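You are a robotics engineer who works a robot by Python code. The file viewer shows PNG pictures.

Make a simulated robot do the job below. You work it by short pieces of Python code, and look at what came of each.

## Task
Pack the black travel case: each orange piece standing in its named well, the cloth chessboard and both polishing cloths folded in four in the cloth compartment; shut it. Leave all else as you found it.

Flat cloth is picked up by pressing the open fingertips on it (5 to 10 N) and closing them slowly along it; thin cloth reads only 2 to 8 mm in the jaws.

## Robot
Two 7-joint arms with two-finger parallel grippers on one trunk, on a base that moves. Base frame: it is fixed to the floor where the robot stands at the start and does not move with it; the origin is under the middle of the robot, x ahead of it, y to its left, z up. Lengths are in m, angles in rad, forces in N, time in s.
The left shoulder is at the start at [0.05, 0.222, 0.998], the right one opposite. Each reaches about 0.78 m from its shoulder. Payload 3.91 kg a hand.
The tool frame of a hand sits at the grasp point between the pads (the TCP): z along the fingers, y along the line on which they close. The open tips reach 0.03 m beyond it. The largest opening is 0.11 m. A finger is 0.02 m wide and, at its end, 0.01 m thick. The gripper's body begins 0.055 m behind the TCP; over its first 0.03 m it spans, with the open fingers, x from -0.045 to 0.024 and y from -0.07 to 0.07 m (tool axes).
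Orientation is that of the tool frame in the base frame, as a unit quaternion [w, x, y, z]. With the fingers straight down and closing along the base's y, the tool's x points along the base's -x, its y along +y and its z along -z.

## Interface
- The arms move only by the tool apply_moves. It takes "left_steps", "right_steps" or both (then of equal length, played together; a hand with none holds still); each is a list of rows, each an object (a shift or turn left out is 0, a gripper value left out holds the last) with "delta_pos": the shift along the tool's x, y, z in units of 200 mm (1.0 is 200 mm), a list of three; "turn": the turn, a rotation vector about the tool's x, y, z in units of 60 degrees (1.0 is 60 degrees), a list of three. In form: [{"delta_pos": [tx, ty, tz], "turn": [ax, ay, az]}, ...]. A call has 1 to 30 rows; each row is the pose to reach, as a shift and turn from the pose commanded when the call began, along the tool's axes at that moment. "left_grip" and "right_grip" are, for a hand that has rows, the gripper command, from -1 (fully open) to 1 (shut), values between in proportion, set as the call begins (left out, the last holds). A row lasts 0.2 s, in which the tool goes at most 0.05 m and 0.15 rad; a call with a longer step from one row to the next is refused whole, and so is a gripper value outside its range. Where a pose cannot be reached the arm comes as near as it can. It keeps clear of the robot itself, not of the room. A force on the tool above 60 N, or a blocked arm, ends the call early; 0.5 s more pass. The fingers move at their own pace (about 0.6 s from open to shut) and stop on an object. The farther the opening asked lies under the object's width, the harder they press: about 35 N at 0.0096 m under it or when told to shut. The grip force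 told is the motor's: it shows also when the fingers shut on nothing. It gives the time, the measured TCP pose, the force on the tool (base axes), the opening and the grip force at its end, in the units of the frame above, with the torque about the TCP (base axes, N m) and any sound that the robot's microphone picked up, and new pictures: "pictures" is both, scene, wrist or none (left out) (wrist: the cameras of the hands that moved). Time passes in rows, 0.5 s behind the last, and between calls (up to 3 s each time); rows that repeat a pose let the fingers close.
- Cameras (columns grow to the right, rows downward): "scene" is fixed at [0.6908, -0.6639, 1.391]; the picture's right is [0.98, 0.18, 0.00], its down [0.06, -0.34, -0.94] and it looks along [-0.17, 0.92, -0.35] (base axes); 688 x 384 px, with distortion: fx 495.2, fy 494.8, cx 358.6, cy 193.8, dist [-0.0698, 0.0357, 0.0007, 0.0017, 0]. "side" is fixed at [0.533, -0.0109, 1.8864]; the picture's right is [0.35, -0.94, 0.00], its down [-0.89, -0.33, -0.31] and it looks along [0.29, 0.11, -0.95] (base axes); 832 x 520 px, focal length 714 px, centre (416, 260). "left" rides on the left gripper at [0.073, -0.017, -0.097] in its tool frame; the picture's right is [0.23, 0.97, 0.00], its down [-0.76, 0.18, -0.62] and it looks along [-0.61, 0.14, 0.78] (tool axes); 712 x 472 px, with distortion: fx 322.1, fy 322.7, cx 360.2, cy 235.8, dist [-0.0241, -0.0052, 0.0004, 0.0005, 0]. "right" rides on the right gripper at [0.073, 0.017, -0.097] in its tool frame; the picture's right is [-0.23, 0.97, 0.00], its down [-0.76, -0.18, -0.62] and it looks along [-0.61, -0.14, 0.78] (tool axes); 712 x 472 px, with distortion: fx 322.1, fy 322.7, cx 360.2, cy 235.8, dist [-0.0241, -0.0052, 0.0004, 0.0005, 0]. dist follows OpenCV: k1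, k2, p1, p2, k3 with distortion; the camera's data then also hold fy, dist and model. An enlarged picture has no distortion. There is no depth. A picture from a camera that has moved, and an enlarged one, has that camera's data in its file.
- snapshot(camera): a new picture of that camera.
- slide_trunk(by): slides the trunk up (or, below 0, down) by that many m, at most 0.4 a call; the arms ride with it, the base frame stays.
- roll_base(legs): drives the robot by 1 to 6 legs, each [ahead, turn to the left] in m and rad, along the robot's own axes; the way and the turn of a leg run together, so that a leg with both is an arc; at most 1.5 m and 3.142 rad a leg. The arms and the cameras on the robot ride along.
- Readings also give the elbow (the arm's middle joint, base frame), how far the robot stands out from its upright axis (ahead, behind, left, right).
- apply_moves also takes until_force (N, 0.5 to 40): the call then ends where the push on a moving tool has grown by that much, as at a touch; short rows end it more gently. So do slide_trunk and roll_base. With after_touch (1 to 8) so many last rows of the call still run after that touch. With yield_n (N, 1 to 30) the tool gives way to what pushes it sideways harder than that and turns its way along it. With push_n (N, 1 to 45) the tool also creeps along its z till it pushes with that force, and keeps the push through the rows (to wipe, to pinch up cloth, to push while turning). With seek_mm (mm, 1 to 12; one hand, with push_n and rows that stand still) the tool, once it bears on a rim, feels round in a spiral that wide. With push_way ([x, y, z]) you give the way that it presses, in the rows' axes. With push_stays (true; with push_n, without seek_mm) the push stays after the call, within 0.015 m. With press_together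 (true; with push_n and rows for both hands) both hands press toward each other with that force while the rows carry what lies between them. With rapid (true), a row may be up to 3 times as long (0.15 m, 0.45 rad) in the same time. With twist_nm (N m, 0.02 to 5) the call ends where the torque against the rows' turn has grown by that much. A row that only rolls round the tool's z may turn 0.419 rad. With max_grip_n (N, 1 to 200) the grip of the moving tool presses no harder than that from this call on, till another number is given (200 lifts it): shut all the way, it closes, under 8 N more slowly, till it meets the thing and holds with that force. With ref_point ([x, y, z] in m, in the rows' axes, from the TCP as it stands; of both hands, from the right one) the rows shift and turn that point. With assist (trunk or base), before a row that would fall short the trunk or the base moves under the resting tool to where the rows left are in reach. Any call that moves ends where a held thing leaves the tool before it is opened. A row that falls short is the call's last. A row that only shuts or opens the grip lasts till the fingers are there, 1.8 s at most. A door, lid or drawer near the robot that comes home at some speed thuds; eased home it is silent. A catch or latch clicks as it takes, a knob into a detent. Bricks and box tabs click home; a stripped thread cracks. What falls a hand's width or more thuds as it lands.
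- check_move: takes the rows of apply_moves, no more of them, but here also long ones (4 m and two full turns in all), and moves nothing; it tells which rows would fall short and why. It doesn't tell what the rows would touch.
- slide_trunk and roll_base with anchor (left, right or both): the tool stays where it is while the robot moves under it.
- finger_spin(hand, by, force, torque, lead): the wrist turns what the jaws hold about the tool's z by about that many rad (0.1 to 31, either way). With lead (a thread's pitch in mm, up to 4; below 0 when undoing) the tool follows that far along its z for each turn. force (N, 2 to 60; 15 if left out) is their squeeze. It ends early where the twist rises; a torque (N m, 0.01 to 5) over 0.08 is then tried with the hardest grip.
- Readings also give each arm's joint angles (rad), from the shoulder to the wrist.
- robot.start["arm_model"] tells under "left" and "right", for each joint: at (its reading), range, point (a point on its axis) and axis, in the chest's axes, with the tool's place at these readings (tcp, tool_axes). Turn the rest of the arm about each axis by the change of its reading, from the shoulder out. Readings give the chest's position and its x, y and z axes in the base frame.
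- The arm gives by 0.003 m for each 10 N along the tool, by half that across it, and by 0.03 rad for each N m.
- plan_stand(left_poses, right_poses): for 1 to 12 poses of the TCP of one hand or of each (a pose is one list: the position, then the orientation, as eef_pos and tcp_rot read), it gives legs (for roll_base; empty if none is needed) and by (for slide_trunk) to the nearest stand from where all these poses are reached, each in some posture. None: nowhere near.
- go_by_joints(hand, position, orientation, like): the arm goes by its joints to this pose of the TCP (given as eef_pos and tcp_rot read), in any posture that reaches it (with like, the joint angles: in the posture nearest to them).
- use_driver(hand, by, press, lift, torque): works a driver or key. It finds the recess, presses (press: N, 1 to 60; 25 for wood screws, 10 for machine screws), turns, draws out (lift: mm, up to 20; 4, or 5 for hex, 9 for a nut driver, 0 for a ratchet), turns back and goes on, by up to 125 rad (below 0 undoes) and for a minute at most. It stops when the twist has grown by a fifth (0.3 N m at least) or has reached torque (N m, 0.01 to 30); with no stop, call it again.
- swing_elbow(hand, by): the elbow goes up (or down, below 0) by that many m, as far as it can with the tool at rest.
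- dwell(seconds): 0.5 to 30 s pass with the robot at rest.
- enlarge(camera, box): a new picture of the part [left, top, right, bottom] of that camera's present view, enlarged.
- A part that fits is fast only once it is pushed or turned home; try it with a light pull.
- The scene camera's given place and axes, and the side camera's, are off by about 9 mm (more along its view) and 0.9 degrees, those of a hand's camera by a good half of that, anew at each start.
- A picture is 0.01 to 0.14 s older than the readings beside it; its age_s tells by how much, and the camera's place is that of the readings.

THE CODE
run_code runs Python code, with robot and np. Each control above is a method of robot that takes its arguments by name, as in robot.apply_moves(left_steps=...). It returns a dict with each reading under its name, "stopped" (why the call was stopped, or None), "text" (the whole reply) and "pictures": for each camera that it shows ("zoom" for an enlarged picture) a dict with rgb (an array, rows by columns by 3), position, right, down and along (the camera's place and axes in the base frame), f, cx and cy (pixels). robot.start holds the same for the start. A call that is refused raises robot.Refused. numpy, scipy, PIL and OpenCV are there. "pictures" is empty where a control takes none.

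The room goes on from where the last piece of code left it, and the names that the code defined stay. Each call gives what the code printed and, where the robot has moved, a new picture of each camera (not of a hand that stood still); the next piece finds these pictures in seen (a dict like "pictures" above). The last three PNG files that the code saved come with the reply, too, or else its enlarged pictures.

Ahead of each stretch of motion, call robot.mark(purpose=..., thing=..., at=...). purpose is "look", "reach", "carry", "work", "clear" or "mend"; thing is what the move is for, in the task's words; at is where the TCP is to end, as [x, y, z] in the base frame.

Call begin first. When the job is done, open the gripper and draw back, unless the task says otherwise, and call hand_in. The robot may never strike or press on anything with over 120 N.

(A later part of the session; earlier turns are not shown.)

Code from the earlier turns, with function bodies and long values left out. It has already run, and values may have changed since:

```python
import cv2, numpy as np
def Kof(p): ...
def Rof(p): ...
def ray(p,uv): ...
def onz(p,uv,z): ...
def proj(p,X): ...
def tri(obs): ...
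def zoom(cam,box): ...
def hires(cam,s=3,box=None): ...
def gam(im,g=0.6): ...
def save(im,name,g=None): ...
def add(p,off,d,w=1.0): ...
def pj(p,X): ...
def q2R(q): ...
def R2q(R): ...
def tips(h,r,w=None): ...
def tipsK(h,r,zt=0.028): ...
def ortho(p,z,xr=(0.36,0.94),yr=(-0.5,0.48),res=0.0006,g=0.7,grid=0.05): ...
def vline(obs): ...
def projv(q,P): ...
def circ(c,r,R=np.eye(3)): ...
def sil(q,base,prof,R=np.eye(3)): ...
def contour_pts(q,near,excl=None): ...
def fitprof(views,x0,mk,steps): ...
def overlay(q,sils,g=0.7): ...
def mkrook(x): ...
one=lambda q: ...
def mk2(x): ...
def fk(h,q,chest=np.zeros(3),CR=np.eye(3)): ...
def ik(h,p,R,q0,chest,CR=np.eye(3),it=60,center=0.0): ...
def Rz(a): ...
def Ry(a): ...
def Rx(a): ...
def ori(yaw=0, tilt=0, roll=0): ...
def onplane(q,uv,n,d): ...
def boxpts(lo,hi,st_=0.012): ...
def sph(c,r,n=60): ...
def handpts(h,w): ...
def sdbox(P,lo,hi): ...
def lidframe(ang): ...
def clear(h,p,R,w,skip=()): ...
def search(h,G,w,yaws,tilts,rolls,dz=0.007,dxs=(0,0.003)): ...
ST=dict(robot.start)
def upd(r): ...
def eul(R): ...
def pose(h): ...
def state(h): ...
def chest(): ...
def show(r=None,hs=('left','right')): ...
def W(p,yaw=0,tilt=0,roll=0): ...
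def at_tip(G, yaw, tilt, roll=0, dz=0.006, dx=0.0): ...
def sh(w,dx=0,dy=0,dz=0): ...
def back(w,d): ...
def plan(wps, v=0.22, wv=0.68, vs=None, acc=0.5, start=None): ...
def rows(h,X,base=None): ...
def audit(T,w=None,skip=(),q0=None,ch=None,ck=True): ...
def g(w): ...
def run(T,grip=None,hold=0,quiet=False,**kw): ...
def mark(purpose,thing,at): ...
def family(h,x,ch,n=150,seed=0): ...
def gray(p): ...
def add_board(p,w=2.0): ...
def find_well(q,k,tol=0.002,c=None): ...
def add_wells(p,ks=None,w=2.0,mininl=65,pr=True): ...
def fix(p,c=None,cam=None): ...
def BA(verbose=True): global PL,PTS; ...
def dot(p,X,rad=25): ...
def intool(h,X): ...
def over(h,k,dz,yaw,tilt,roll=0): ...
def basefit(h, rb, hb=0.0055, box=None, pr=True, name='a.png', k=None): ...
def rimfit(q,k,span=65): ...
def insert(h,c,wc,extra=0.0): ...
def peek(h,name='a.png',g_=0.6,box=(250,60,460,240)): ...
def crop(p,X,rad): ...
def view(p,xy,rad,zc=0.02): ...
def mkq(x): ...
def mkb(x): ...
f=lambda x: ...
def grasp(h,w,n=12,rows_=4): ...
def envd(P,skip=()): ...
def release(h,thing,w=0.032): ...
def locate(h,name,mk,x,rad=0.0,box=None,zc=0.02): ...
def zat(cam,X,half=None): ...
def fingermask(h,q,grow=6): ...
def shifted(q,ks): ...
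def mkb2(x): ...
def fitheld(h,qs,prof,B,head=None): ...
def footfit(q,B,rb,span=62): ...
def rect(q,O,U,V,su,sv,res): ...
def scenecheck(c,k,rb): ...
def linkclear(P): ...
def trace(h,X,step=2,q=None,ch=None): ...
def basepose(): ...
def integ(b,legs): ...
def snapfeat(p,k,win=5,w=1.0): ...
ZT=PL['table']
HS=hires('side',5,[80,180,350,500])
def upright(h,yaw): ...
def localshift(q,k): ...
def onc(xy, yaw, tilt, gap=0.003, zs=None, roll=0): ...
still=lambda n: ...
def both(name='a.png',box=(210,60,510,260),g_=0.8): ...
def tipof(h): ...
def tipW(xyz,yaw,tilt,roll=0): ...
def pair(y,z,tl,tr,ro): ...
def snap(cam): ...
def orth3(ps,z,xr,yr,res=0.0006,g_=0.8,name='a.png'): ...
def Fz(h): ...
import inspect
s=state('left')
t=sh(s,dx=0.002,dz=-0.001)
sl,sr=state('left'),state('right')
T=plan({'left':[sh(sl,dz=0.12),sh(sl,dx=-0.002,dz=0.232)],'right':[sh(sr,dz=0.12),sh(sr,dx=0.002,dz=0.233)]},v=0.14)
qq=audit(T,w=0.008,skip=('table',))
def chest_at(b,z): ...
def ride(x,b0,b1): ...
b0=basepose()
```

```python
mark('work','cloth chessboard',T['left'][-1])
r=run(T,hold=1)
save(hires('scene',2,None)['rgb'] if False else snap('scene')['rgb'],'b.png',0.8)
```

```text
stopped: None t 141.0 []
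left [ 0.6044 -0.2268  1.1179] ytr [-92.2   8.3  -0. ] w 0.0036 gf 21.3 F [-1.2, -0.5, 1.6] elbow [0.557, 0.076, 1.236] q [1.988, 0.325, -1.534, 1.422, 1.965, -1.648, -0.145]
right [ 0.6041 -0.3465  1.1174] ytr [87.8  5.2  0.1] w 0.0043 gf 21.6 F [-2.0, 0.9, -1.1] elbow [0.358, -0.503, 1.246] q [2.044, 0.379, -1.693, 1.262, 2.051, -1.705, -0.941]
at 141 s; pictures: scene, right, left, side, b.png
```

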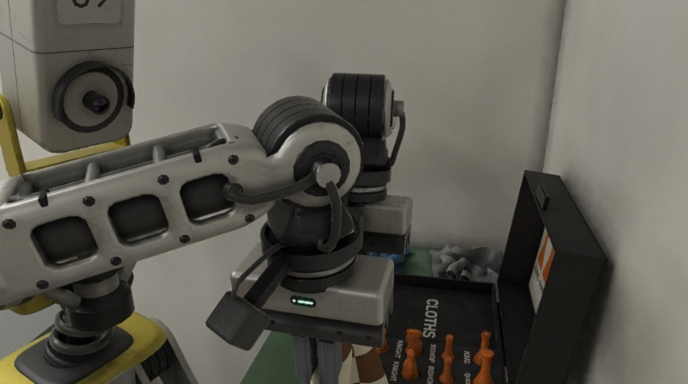

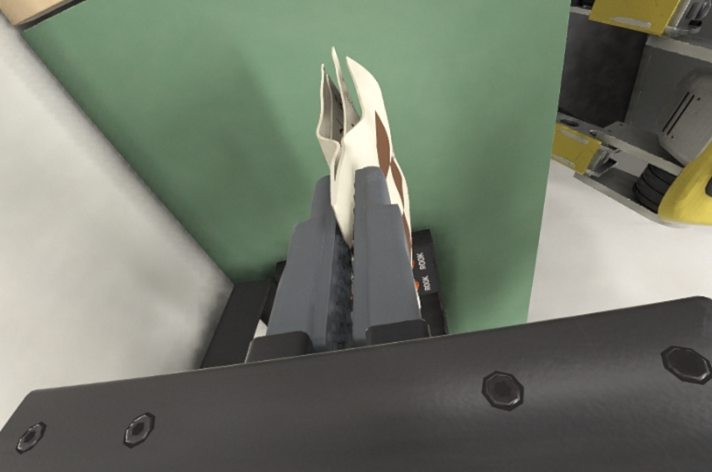

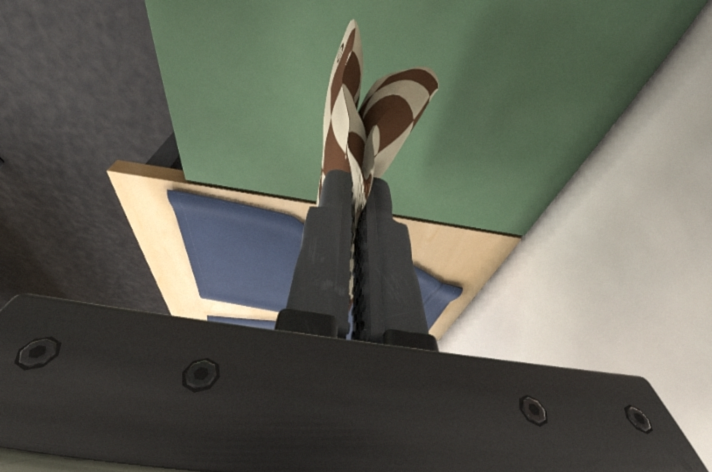

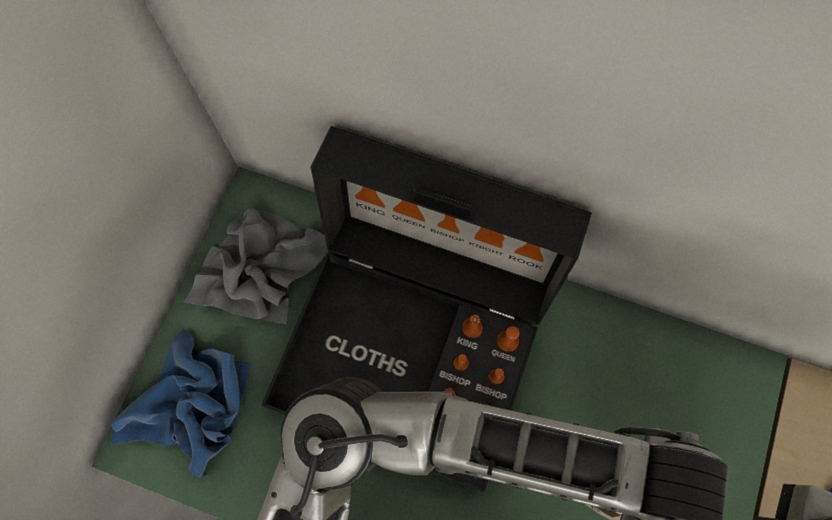

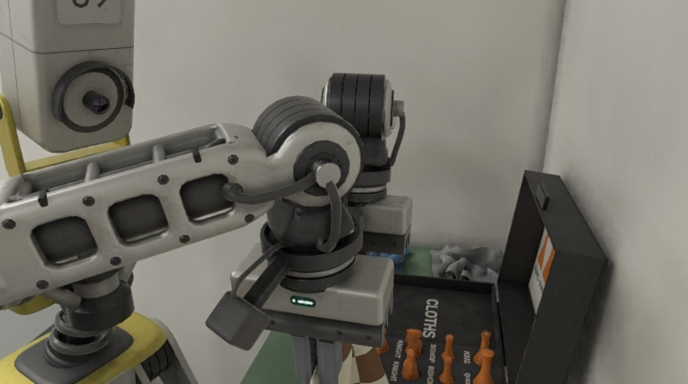

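```python
a=zoom('left',(270,0,500,240)); b=zoom('right',(250,20,480,260))
from PIL import Image
A=a['rgb'];B=b['rgb']; h_=min(A.shape[0],B.shape[0]); save(np.hstack([A[:h_],B[:h_]]),'a.png',0.8)
def lay_wp(pts,yl=0.189,yr=0.074,tl=8,tr=5):
    return {'left':[tipW([x,yl,z],-90,tl,ro) for x,z,ro in pts],'right':[tipW([x,yr,z],90,tr,-ro) for x,z,ro in pts]}
pts=[(0.72,1.085,15),(0.765,1.02,25),(0.76,0.99,30),(0.69,0.925,32),(0.635,0.868,35)]
q0={h:np.array(ST[h+'_joint angles']) for h in('left','right')}
b0=basepose()
for hd in (0.25,0.35,0.45):
  for cz in (1.118,1.22):
    b1=np.r_[b0[:2],hd]; st={h:sh(ride(state(h),b0,b1),dz=cz-1.118) for h in q0}
    T2=plan(lay_wp(pts),v=0.15,start=st)
    print('heading',hd,cz)
    audit(T2,w=0.008,skip=('table',),q0=q0,ch=chest_at(b1,cz),ck=False)
```

```text
heading 0.25 1.118
left 19 rows {'f': ('case', 0.0002), 'b': ('case', 0.0227), 'arm': ('leftwall', -0.016)} ikerr 0.0001 q [ 1.49  0.95 -1.73  1.89  1.09 -0.84 -0.74] elbow [0.286 0.387 1.1  ]
right 19 rows {'f': ('case', 0.0006), 'b': ('case', 0.0244), 'arm': ('rook2', 0.118)} ikerr 0.0002 q [ 1.92 -0.16 -2.21  1.54  1.3  -1.05  0.5 ] elbow [ 0.523 -0.182  1.206]
hand gap 0.04
heading 0.25 1.22
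left 20 rows {'f': ('case', 0.0002), 'b': ('case', 0.0227), 'arm': ('leftwall', -0.003)} ikerr 0.0001 q [ 1.27  0.87 -1.77  1.74  0.86 -0.66 -0.65] elbow [0.297 0.374 1.155]
right 20 rows {'f': ('case', 0.0006), 'b': ('case', 0.0244), 'arm': ('rook2', 0.118)} ikerr 0.0001 q [ 1.67 -0.24 -2.34  1.39  1.11 -0.98  0.61] elbow [ 0.526 -0.161  1.234]
hand gap 0.04
heading 0.35 1.118
left 18 rows {'f': ('case', 0.0002), 'b': ('case', 0.0227), 'arm': ('leftwall', -0.006)} ikerr 0.0001 q [ 1.51  0.79 -1.74  1.79  1.14 -0.82 -0.79] elbow [0.279 0.377 1.101]
right 18 rows {'f': ('case', 0.0006), 'b': ('case', 0.0244), 'arm': ('rook2', 0.118)} ikerr 0.0001 q [ 1.91 -0.03 -2.2   1.64  1.24 -1.11  0.57] elbow [ 0.547 -0.18   1.206]
hand gap 0.038
heading 0.35 1.22
left 19 rows {'f': ('case', 0.0002), 'b': ('case', 0.0227), 'arm': ('leftwall', 0.008)} ikerr 0.0001 q [ 1.3   0.72 -1.79  1.64  0.93 -0.65 -0.72] elbow [0.289 0.363 1.152]
right 19 rows {'f': ('case', 0.0006), 'b': ('case', 0.0244), 'arm': ('rook2', 0.118)} ikerr 0.0001 q [ 1.66 -0.11 -2.32  1.49  1.04 -1.05  0.68] elbow [ 0.55  -0.158  1.234]
hand gap 0.038
heading 0.45 1.118
left 18 rows {'f': ('case', 0.0002), 'b': ('case', 0.0227), 'arm': ('leftwall', 0.078)} ikerr 0.1485 q [ 1.44 -0.18 -1.34  0.03  1.69 -1.16 -2.05] elbow [0.405 0.172 1.085]
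right 18 rows {'f': ('case', 0.0006), 'b': ('case', 0.0244), 'arm': ('rook2', 0.118)} ikerr 0.0001 q [ 1.9   0.1  -2.2   1.74  1.19 -1.17  0.63] elbow [ 0.571 -0.177  1.204]
hand gap 0.037
heading 0.45 1.22
left 19 rows {'f': ('case', 0.0002), 'b': ('case', 0.0227), 'arm': ('leftwall', 0.021)} ikerr 0.0001 q [ 1.33  0.56 -1.82  1.53  1.02 -0.62 -0.8 ] elbow [0.281 0.35  1.153]
right 19 rows {'f': ('case', 0.0006), 'b': ('case', 0.0244), 'arm': ('rook2', 0.118)} ikerr 0.0001 q [ 1.66  0.03 -2.3   1.59  0.98 -1.11  0.74] elbow [ 0.574 -0.154  1.232]
hand gap 0.037
at 141 s; pictures: a.png
```

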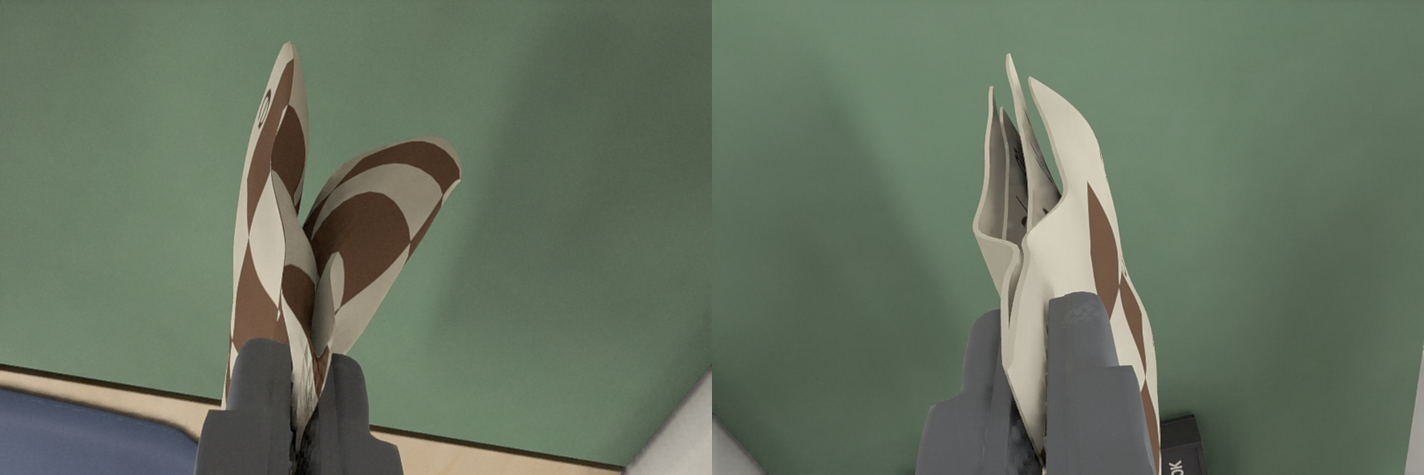

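```python
b0=basepose(); b1=np.r_[b0[:2],0.45]
tgt=sh(ride(state('left'),b0,b1),dz=0.09)
mark('carry','cloth chessboard',tgt)
r=upd(robot.slide_trunk(by=0.09)); print(r['stopped'],chest()[0])
r=upd(robot.roll_base(legs=[[0,0.45-b0[2]]])); show(r,('left','right')); print(basepose(),chest()[0])
```

```text
None [ 0.1666 -0.1104  1.2076]
stopped: None t 145.8 []
left [0.5683 0.1001 1.2068] ytr [-49.3   8.2  -0. ] w 0.0034 gf 21.8 F [-1.3, 0.1, 0.9] elbow [0.328, 0.291, 1.327] q [1.995, 0.325, -1.545, 1.422, 1.97, -1.641, -0.14]
right [0.6487 0.0115 1.207 ] ytr [130.2   5.1   0.1] w 0.0043 gf 21.4 F [-1.6, 0.9, 2.5] elbow [0.571, -0.27, 1.338] q [2.059, 0.375, -1.717, 1.26, 2.068, -1.693, -0.946]
[ 0.1663 -0.1101  0.4265] [ 0.1663 -0.1101  1.2076]
at 146 s; pictures: scene, right, left, side
```

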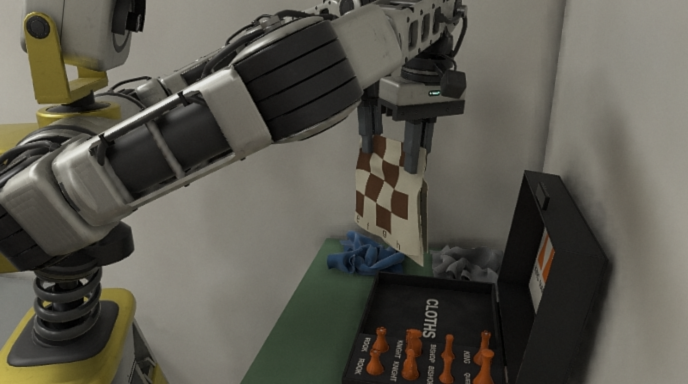

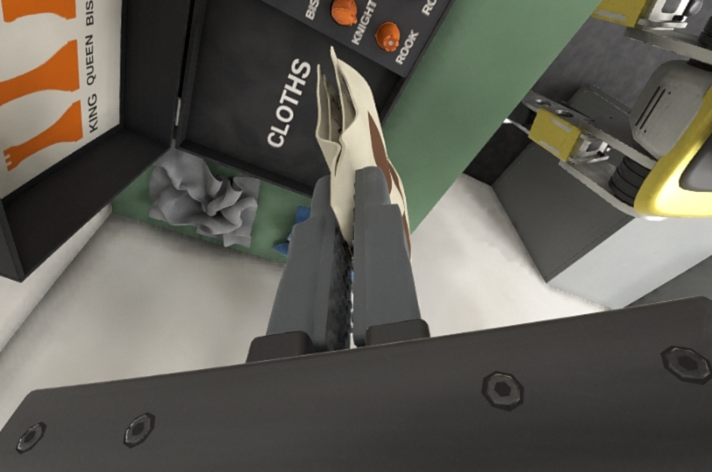

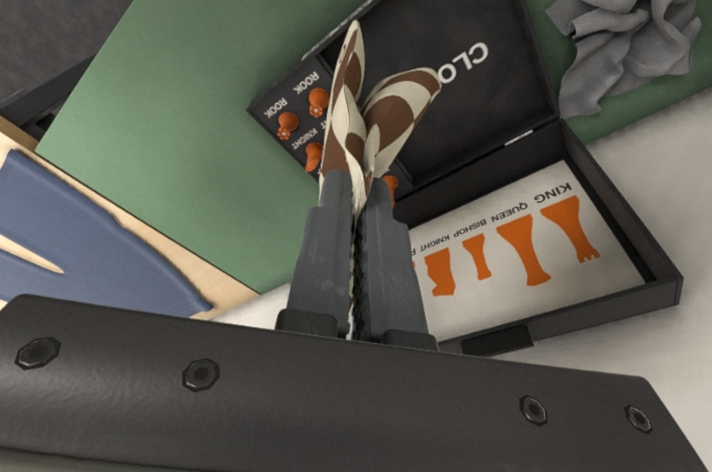

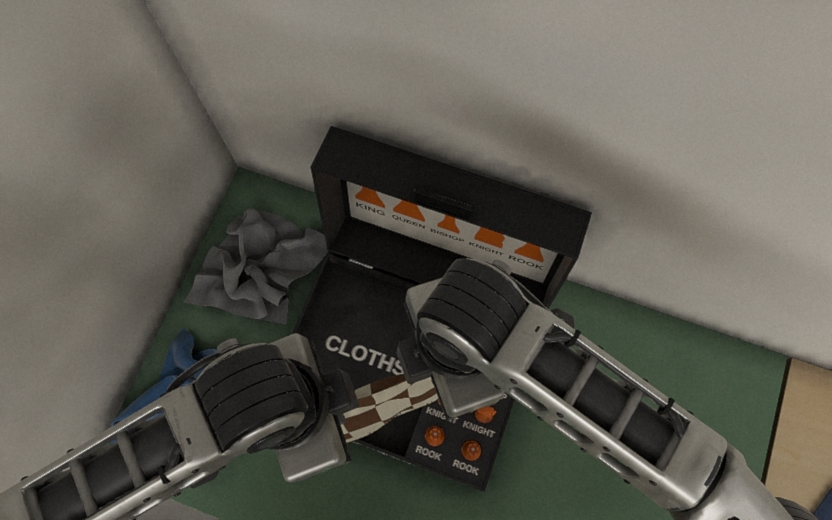

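```python
z=zoom('scene',(300,110,480,280)); save(z['rgb'],'a.png',0.75); print(z['rgb'].shape)
print(tipof('left'),tipof('right'),projv(z,np.array([tipof('left'),tipof('right')])))
```

```text
(382, 688, 3)
[0.5705 0.0975 1.183 ] [0.6473 0.0131 1.1831] [[299.1624  87.3595]
 [397.2934 127.0785]]
at 147 s; pictures: a.png
```

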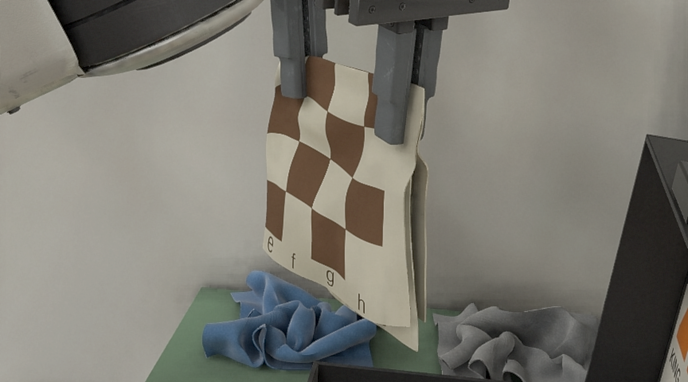

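```python
z['cam']='scene'; zf=fix(z)
tl,tr=tipof('left'),tipof('right'); print(projv(zf,np.array([tl,tr])))
u=(tl-tr); u[2]=0; u/=np.linalg.norm(u); n=np.cross(u,[0,0,1.]); print(u,n)
for nm,uv in dict(top_r=(423,88),top_l=(277,58),bl=(263,247),br1=(411,326),br2=(417,351),br3=(426,321)).items():
    P=onplane(zf,uv,n,n@tr); print(nm,'along',round((P-tr)@u,4),'dz',round(P[2]-tr[2],4))
print('spacing',np.linalg.norm(tl-tr))
```

```text
[[302.0231  89.0477]
 [399.0802 130.9342]]
[-0.6728  0.7398  0.    ] [ 0.7398  0.6728 -0.    ]
top_r along -0.0212 dz 0.0331
top_l along 0.1487 dz 0.0152
bl along 0.1674 dz -0.1433
br1 along -0.023 dz -0.1279
br2 along -0.0306 dz -0.1428
br3 along -0.0378 dz -0.1176
spacing 0.11407023888419932
at 147 s; pictures: none, as the robot has not moved
```

```python
def lay_wp(pts,yl,yr,tl=8,tr=5):
    return {'left':[tipW([x,yl,z],-90,tl,ro) for x,z,ro in pts],'right':[tipW([x,yr,z],90,tr,-ro) for x,z,ro in pts]}
yl,yr=0.1855,0.0715
# approach: keep the spacing while turning: interpolate the middle and the angle
def pairW(mid,ang,d,ro,tl=8,tr=5):
    # ang: direction from right tip to left tip (deg)
    u=np.array([np.cos(np.radians(ang)),np.sin(np.radians(ang)),0])
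    return tipW(np.array(mid)+u*d/2,ang-180,tl,ro),tipW(np.array(mid)-u*d/2,ang,tr,-ro)
def pairs(L,d,tl=8,tr=5):
    P=[pairW(m,a,d,ro,tl,tr) for m,a,ro in L]; return {'left':[p[0] for p in P],'right':[p[1] for p in P]}
ym=(yl+yr)/2
TA=plan(pairs([([0.655,0.095,1.145],112,5),([0.715,0.124,1.09],95,14),([0.755,ym,1.025],90,22)],0.114),v=0.16)
qa=audit(TA,w=0.005,skip=('table',))
TB=plan(pairs([([0.754,ym,0.995],90,25),([0.735,ym,0.968],90,28),([0.69,ym,0.922],90,34),([0.63,ym,0.876],90,40)],0.114),v=0.09,start={h:TA[h][-1] for h in TA})
audit(TB,w=0.018,skip=('table',),q0=qa,ck=False)
trace('left',np.vstack([TA['left'],TB['left']]),3)
```

```text
left 10 rows {'f': ('lid', 0.05), 'b': ('lid', 0.044), 'arm': ('leftwall', 0.08)} ikerr 0.0 q [ 1.6   0.09 -1.58  0.68  1.68 -1.19 -1.45] elbow [0.388 0.243 1.216]
right 10 rows {'f': ('lid', 0.0506), 'b': ('lid', 0.0448), 'arm': ('lid', 0.139)} ikerr 0.0001 q [ 1.87  0.2  -2.04  1.19  1.63 -1.15 -0.17] elbow [ 0.581 -0.213  1.285]
hand gap 0.043
check: every row is in reach
left 13 rows {'f': ('case', 0.0043), 'b': ('case', 0.0277), 'arm': ('leftwall', 0.008)} ikerr 0.0 q [ 1.31  0.66 -1.79  1.67  0.83 -0.62 -0.66] elbow [0.268 0.363 1.14 ]
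right 13 rows {'f': ('case', 0.0047), 'b': ('case', 0.0294), 'arm': ('rook2', 0.126)} ikerr 0.0 q [ 1.71 -0.03 -2.32  1.65  0.95 -1.18  0.82] elbow [ 0.564 -0.148  1.234]
hand gap 0.043
[  0.58   0.11   1.2  -51.94   8.16   0.44] [ 1.98  0.32 -1.55  1.39  1.95 -1.64 -0.22] el [0.33  0.291 1.323] 0.0 ('leftwall', 0.08) ('lid', 0.2392)
[  0.64   0.16   1.16 -70.56   8.     5.97] [ 1.86  0.26 -1.57  1.13  1.82 -1.58 -0.78] el [0.351 0.281 1.292] 0.0 ('leftwall', 0.09) ('lid', 0.1675)
[  0.71   0.18   1.11 -85.76   8.    14.81] [ 1.73  0.15 -1.58  0.82  1.73 -1.4  -1.27] el [0.377 0.257 1.254] 0.0 ('leftwall', 0.114) ('lid', 0.091)
[  0.75   0.19   1.05 -90.     8.    22.  ] [ 1.6   0.09 -1.58  0.68  1.68 -1.19 -1.45] el [0.388 0.243 1.216] 0.0 ('leftwall', 0.128) ('lid', 0.044)
[  0.74   0.19   1.   -90.     8.    26.47] [ 1.53  0.21 -1.63  0.91  1.6  -1.01 -1.34] el [0.371 0.274 1.194] 0.0 ('leftwall', 0.097) ('lid', 0.0549)
[  0.7    0.19   0.97 -90.     8.    30.95] [ 1.48  0.38 -1.7   1.22  1.44 -0.84 -1.13] el [0.339 0.313 1.18 ] 0.0 ('leftwall', 0.058) ('lid', 0.0914)
[  0.66   0.19   0.93 -90.     8.    35.34] [ 1.43  0.51 -1.77  1.45  1.2  -0.7  -0.92] el [0.308 0.34  1.166] 0.0 ('leftwall', 0.031) ('case', 0.055)
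[  0.62   0.19   0.9  -90.     8.    39.23] [ 1.34  0.63 -1.79  1.64  0.9  -0.63 -0.7 ] el [0.276 0.36  1.146] 0.0 ('leftwall', 0.011) ('case', 0.0277)
[  0.61   0.19   0.89 -90.     8.    40.  ] [ 1.31  0.66 -1.79  1.67  0.83 -0.62 -0.66] el [0.268 0.363 1.14 ] 0.0 ('leftwall', 0.008) ('case', 0.028)
at 147 s; pictures: scene, side
```

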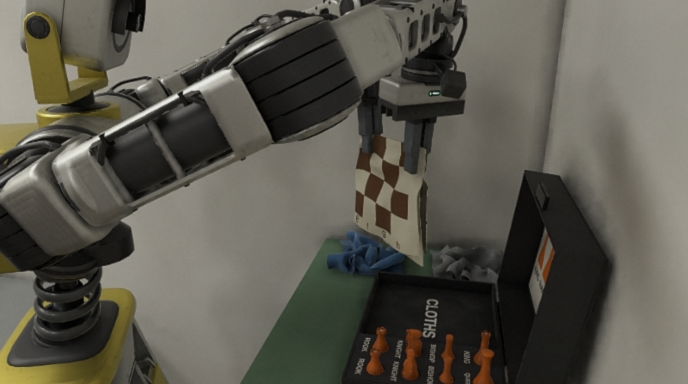

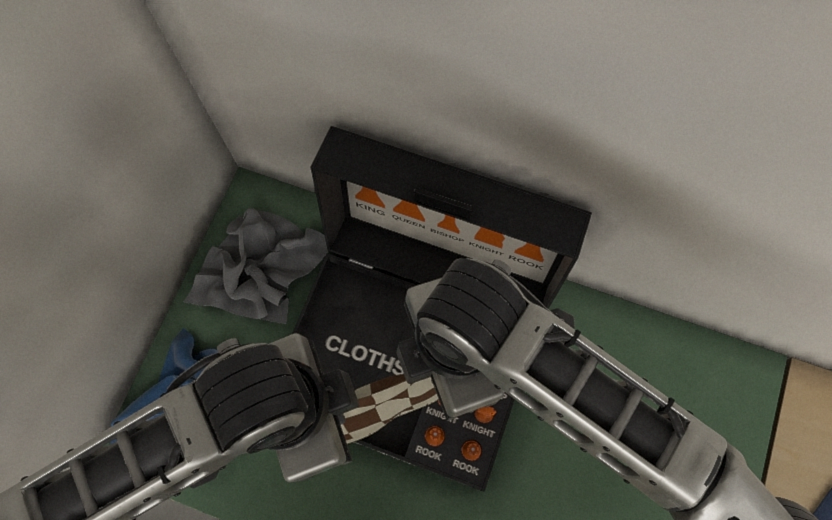

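```python
mark('carry','cloth chessboard',TA['left'][-1])
r=run(TA)
z=zoom('scene',(380,190,560,340)); save(z['rgb'],'a.png',0.7)
```

```text
stopped: None t 149.0 []
left [0.7466 0.1886 1.0468] ytr [-90.    8.1  22.1] w 0.0034 gf 21.2 F [-2.0, -0.5, 3.7] elbow [0.389, 0.242, 1.214] q [1.588, 0.087, -1.555, 0.675, 1.655, -1.196, -1.452]
right [0.7459 0.0695 1.0473] ytr [ 90.1   5.3 -21.9] w 0.0043 gf 21.8 F [-1.3, 1.3, 0.8] elbow [0.582, -0.214, 1.284] q [1.861, 0.209, -2.026, 1.196, 1.62, -1.152, -0.173]
at 149 s; pictures: scene, right, left, side, a.png
```

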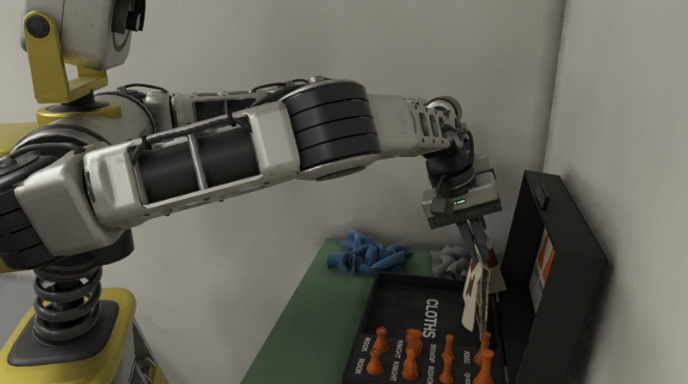

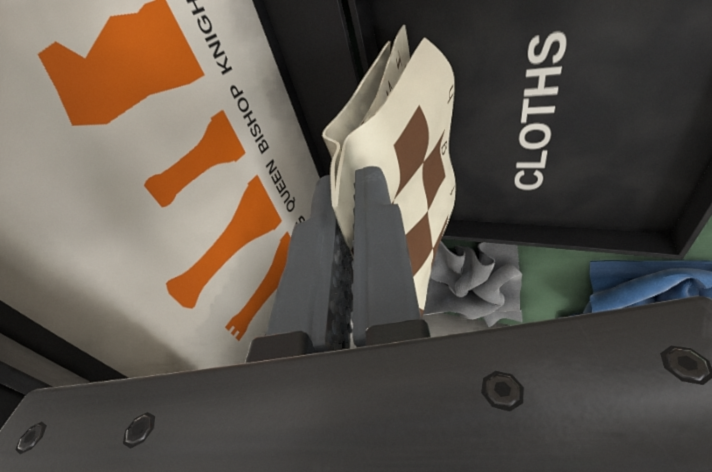

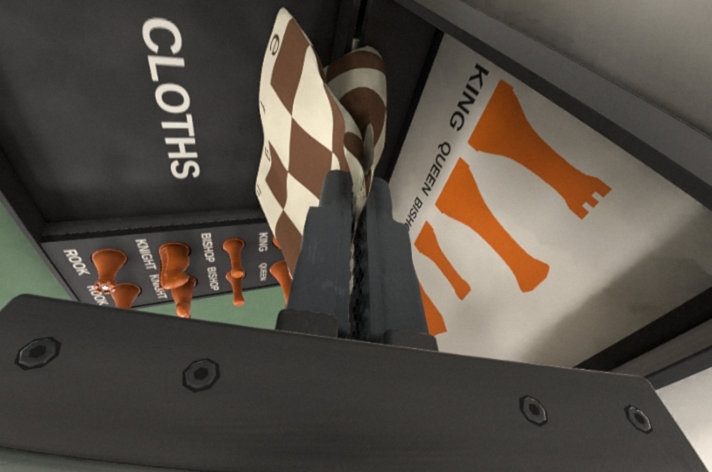

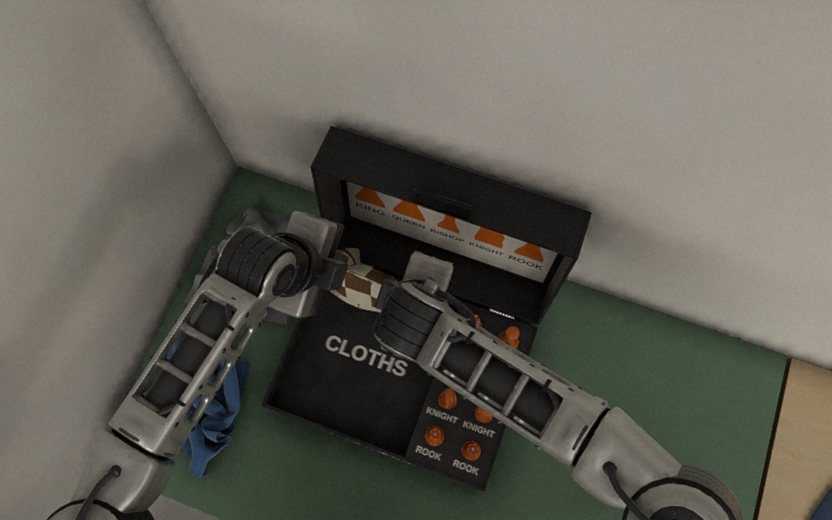

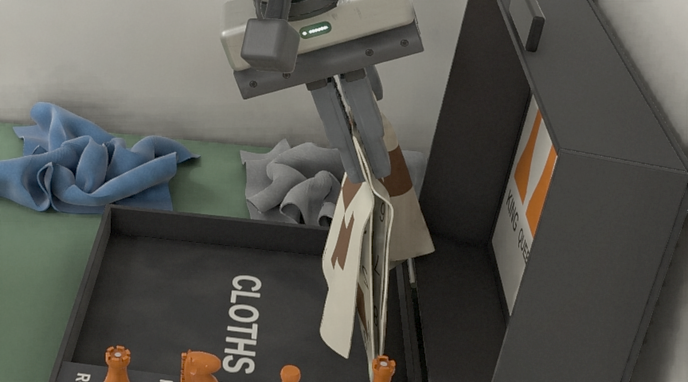

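```python
z['cam']='scene'; zf=fix(z)
def F(c):
    p=dict(seen[c]); p['cam']=c; return fix(p)
L,Rr,S=F('left'),F('right'),F('side')
print('far crease corner',tri([(zf,(434,250)),(L,(376,48))]))
print('near open corner',tri([(zf,(347,358)),(Rr,(425,37))]))
print('near crease corner',tri([(Rr,(424,308)),(L,(283,8))]))
for zz in (0.875,0.885,0.895): print(zz,onz(L,(283,8),zz).round(3),onz(Rr,(404,25),zz).round(3),onz(Rr,(388,41),zz).round(3))
```

```text
far crease corner (array([0.8178, 0.202 , 0.8927]), [0.0028, 0.0028])
near open corner (array([0.7535, 0.0535, 0.8927]), [0.0004, 0.0004])
near crease corner (array([0.7448, 0.2329, 0.969 ]), [0.0105, 0.0105])
0.875 [0.754 0.212 0.875] [0.771 0.049 0.875] [0.784 0.057 0.875]
0.885 [0.752 0.215 0.885] [0.768 0.047 0.885] [0.78  0.054 0.885]
0.895 [0.75  0.217 0.895] [0.765 0.045 0.895] [0.777 0.052 0.895]
at 149 s; pictures: none, as the robot has not moved
```

```python
TB=plan(pairs([([0.753,ym,0.997],90,24),([0.734,ym,0.970],90,27),([0.688,ym,0.922],90,31),([0.630,ym,0.876],90,35)],0.114),v=0.09)
audit(TB,w=0.018,skip=('table',))
mark('carry','cloth chessboard',TB['left'][-1])
r=run(TB)
z=zoom('scene',(340,220,540,370)); save(z['rgb'],'a.png',0.7)
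```

```text
left 13 rows {'f': ('case', 0.0053), 'b': ('case', 0.0321), 'arm': ('leftwall', 0.013)} ikerr 0.0 q [ 1.33  0.63 -1.77  1.62  1.   -0.69 -0.78] elbow [0.277 0.358 1.146]
right 13 rows {'f': ('case', 0.0057), 'b': ('case', 0.0338), 'arm': ('rook2', 0.126)} ikerr 0.0 q [ 1.71  0.01 -2.28  1.63  1.02 -1.12  0.73] elbow [ 0.57  -0.159  1.236]
hand gap 0.043
check: every row is in reach
stopped: None t 152.9 []
left [0.6163 0.1888 0.8964] ytr [-89.9   7.8  34.7] w 0.0034 gf 21.4 F [0.3, 0.9, 2.5] elbow [0.279, 0.358, 1.149] q [1.356, 0.623, -1.792, 1.627, 1.009, -0.691, -0.768]
right [0.6161 0.0693 0.8956] ytr [ 90.1   4.5 -35. ] w 0.0043 gf 21.8 F [-1.5, 2.2, 1.8] elbow [0.575, -0.168, 1.223] q [1.665, 0.051, -2.218, 1.63, 0.991, -1.178, 0.688]
at 153 s; pictures: scene, right, left, side, a.png
```

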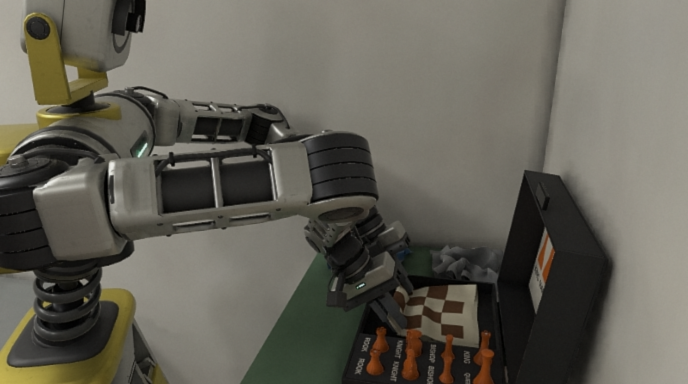

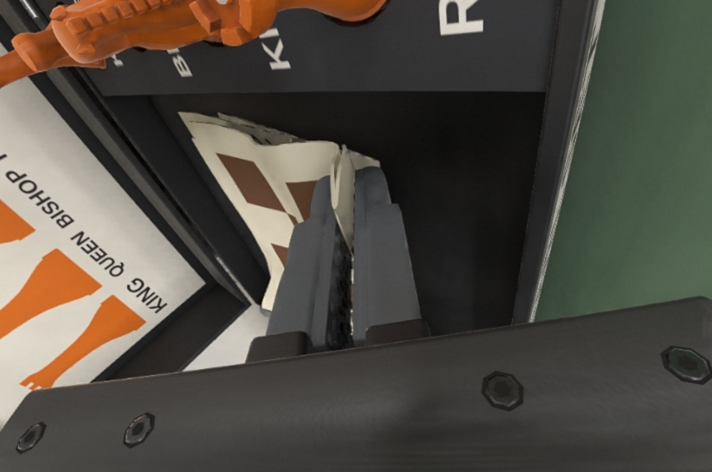

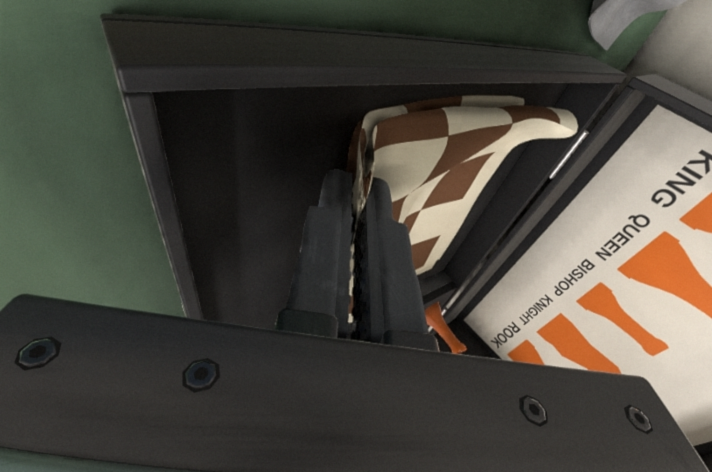

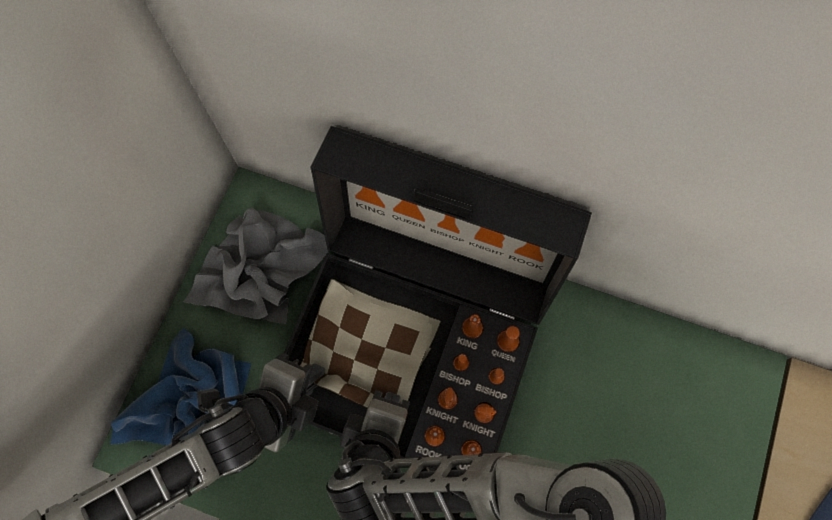

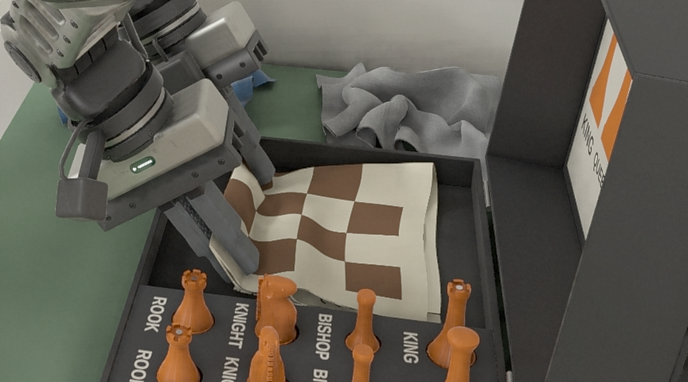

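```python
TC=plan(pairs([([0.612,ym,0.886],90,35),([0.592,ym,0.908],90,31),([0.578,ym,0.96],90,18),([0.575,ym,1.02],90,8)],0.114),v=0.15,vs=[0.06,0.07,0.15,0.2])
audit(TC,w=0.016,skip=('table',))
mark('clear','cloth chessboard',TC['left'][-1])
r=run({h:np.array([state(h)]) for h in('left','right')},grip={'left':0.016,'right':0.016},max_grip_n=200)
r=run(TC)
z=zoom('scene',(340,220,540,370)); save(z['rgb'],'a.png',0.7)
```

```text
left 9 rows {'f': ('case', 0.0099), 'b': ('case', 0.0417), 'arm': ('leftwall', -0.004)} ikerr 0.0002 q [ 1.72  0.59 -1.7   1.59  1.73 -1.33 -1.02] elbow [0.292 0.353 1.242]
right 9 rows {'f': ('case', 0.0101), 'b': ('case', 0.0432), 'arm': ('rook2', 0.135)} ikerr 0.0 q [ 1.87  0.26 -1.85  1.67  1.69 -1.3   0.24] elbow [ 0.583 -0.227  1.289]
hand gap 0.043
check: every row is in reach
stopped: None t 153.4 []
left [0.616  0.1888 0.8961] ytr [-90.    7.7  35.1] w 0.0154 gf 0.0 F [-0.6, 0.9, 1.1] elbow [0.278, 0.359, 1.148] q [1.353, 0.627, -1.791, 1.632, 0.99, -0.688, -0.757]
right [0.6162 0.0694 0.8955] ytr [ 90.1   4.5 -35. ] w 0.0163 gf 0.0 F [-0.7, 1.9, 1.4] elbow [0.575, -0.168, 1.223] q [1.665, 0.051, -2.218, 1.63, 0.991, -1.178, 0.688]
stopped: None t 155.6 []
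left [0.5721 0.1893 1.0438] ytr [-90.3   8.2   7.9] w 0.0154 gf 0.0 F [-3.2, -0.7, 2.5] elbow [0.292, 0.354, 1.239] q [1.702, 0.586, -1.681, 1.587, 1.728, -1.34, -1.026]
right [0.5714 0.0681 1.0437] ytr [90.   5.4 -7.9] w 0.0163 gf 0.0 F [-0.6, 1.0, 1.5] elbow [0.585, -0.23, 1.287] q [1.864, 0.269, -1.84, 1.686, 1.676, -1.297, 0.241]
at 156 s; pictures: scene, right, left, side, a.png
```

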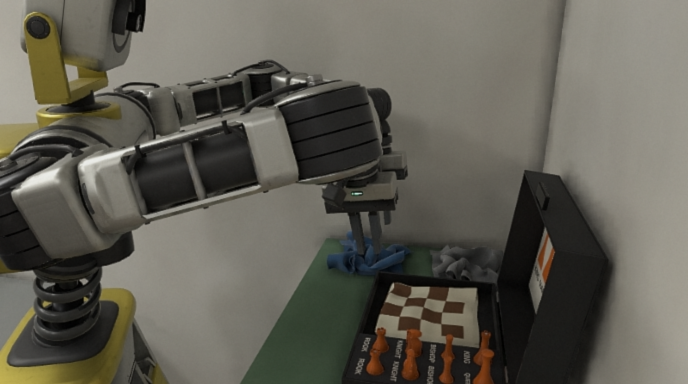

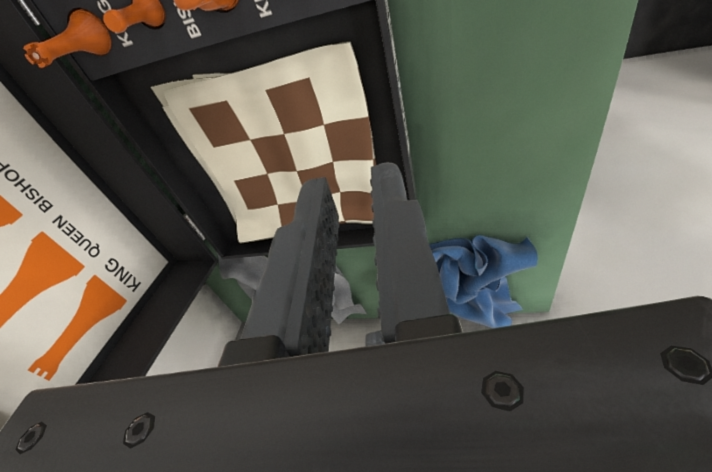

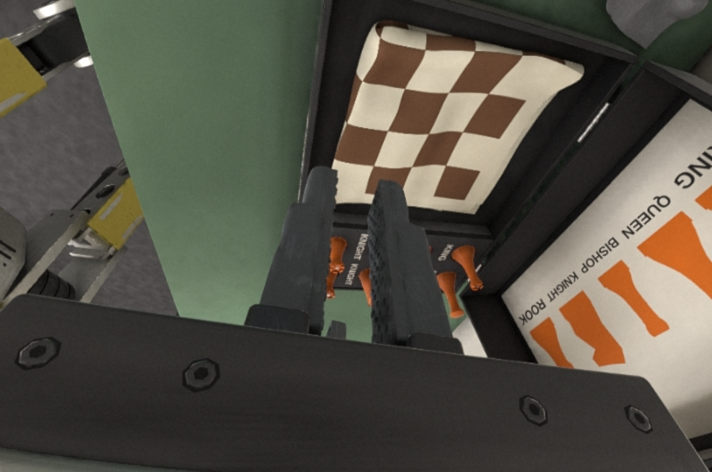

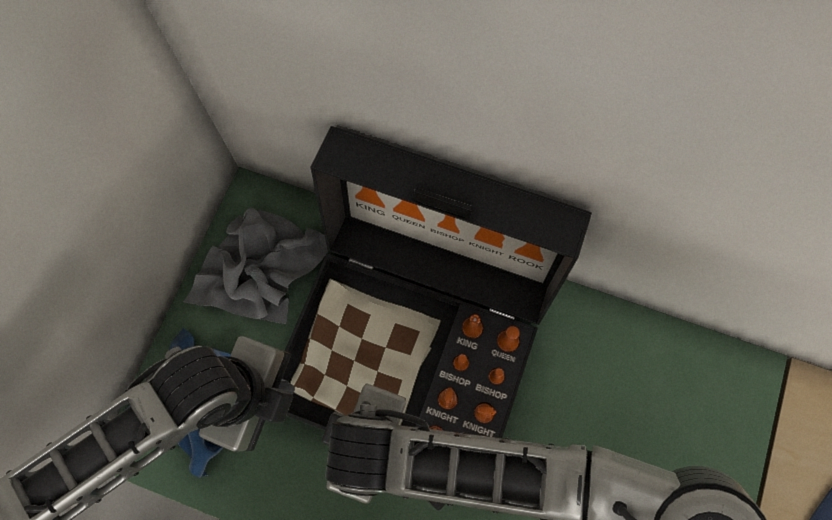

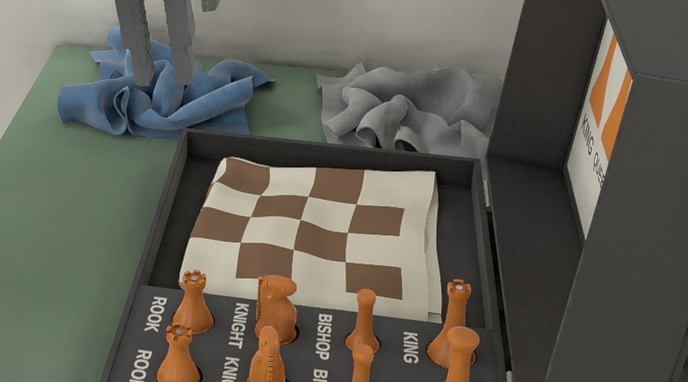

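```python
print(type(HS), HS.keys() if isinstance(HS,dict) else None); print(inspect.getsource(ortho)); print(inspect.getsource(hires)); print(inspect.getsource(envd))
im=ortho(HS if 'position' in HS else HS,ZT+0.004,(0.41,0.87),(0.22,0.44),0.00035,0.7)
save(im,'a.png')
z1=zoom('scene',(318,222,432,286)); save(z1['rgb'],'b.png',0.7)
z2=zoom('right',(420,215,560,340)); save(z2['rgb'],'c.png',0.7)
```

```text
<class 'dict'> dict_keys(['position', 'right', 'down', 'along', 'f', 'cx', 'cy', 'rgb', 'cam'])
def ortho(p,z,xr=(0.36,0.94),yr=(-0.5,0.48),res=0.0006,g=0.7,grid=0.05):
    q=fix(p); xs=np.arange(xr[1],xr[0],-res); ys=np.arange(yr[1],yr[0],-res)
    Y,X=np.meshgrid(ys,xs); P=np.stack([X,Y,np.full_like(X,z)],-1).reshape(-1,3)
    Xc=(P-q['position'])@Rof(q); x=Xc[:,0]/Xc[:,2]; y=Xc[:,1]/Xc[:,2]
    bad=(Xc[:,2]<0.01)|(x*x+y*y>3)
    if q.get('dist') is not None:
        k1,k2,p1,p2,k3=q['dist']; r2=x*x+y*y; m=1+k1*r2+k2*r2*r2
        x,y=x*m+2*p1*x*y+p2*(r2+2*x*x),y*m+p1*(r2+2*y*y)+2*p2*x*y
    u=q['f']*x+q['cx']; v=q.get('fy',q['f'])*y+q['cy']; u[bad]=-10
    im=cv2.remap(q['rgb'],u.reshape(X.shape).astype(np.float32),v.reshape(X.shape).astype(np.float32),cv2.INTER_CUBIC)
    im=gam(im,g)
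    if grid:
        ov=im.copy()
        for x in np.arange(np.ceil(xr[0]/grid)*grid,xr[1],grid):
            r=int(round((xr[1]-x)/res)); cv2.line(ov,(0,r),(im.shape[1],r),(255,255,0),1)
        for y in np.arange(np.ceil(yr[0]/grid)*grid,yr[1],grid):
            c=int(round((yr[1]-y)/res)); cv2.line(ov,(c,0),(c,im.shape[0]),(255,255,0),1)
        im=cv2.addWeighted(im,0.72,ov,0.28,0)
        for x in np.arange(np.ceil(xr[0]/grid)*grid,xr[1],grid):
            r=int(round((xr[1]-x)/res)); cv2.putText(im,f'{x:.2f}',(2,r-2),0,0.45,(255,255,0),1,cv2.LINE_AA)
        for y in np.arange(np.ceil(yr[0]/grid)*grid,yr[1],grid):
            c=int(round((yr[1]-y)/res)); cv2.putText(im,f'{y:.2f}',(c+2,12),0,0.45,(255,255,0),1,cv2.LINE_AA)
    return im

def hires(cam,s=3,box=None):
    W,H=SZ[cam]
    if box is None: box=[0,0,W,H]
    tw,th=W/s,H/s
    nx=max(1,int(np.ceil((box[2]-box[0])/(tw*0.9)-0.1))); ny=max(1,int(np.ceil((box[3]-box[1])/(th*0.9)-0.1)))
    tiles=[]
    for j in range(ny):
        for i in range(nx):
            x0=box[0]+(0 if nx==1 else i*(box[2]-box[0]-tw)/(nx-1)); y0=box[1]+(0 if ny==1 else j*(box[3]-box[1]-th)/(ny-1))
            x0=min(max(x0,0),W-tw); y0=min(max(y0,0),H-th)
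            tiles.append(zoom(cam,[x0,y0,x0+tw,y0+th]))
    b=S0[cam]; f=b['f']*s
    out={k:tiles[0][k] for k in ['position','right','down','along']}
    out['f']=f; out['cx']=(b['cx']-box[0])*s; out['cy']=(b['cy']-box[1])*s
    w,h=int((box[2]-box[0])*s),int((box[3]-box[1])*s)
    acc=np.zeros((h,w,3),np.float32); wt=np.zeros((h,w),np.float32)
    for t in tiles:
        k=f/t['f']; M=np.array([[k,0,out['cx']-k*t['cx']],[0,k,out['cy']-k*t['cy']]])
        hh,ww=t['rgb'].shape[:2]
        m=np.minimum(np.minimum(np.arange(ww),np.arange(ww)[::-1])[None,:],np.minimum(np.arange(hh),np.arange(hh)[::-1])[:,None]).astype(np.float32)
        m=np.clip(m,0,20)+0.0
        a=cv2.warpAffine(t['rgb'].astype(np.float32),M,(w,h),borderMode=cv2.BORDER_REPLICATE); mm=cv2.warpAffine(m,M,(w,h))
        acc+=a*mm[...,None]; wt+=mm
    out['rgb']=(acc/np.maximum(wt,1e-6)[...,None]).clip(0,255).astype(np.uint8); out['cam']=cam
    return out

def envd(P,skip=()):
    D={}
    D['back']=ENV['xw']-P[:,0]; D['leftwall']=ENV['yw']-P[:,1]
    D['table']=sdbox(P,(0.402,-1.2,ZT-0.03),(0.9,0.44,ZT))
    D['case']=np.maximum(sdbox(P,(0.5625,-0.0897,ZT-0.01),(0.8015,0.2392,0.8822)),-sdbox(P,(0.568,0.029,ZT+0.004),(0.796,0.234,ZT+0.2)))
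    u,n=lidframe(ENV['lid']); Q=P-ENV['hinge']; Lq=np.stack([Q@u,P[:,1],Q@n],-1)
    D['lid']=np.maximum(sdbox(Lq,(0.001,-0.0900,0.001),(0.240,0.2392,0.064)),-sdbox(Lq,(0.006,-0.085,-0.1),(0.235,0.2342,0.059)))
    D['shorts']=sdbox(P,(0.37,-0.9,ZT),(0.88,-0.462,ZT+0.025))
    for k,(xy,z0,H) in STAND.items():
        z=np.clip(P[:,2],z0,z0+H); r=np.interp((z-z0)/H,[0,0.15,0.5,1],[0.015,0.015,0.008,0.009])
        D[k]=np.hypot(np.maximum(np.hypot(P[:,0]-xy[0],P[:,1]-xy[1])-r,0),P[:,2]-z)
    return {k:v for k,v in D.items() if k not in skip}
at 156 s; pictures: a.png, b.png, c.png
```

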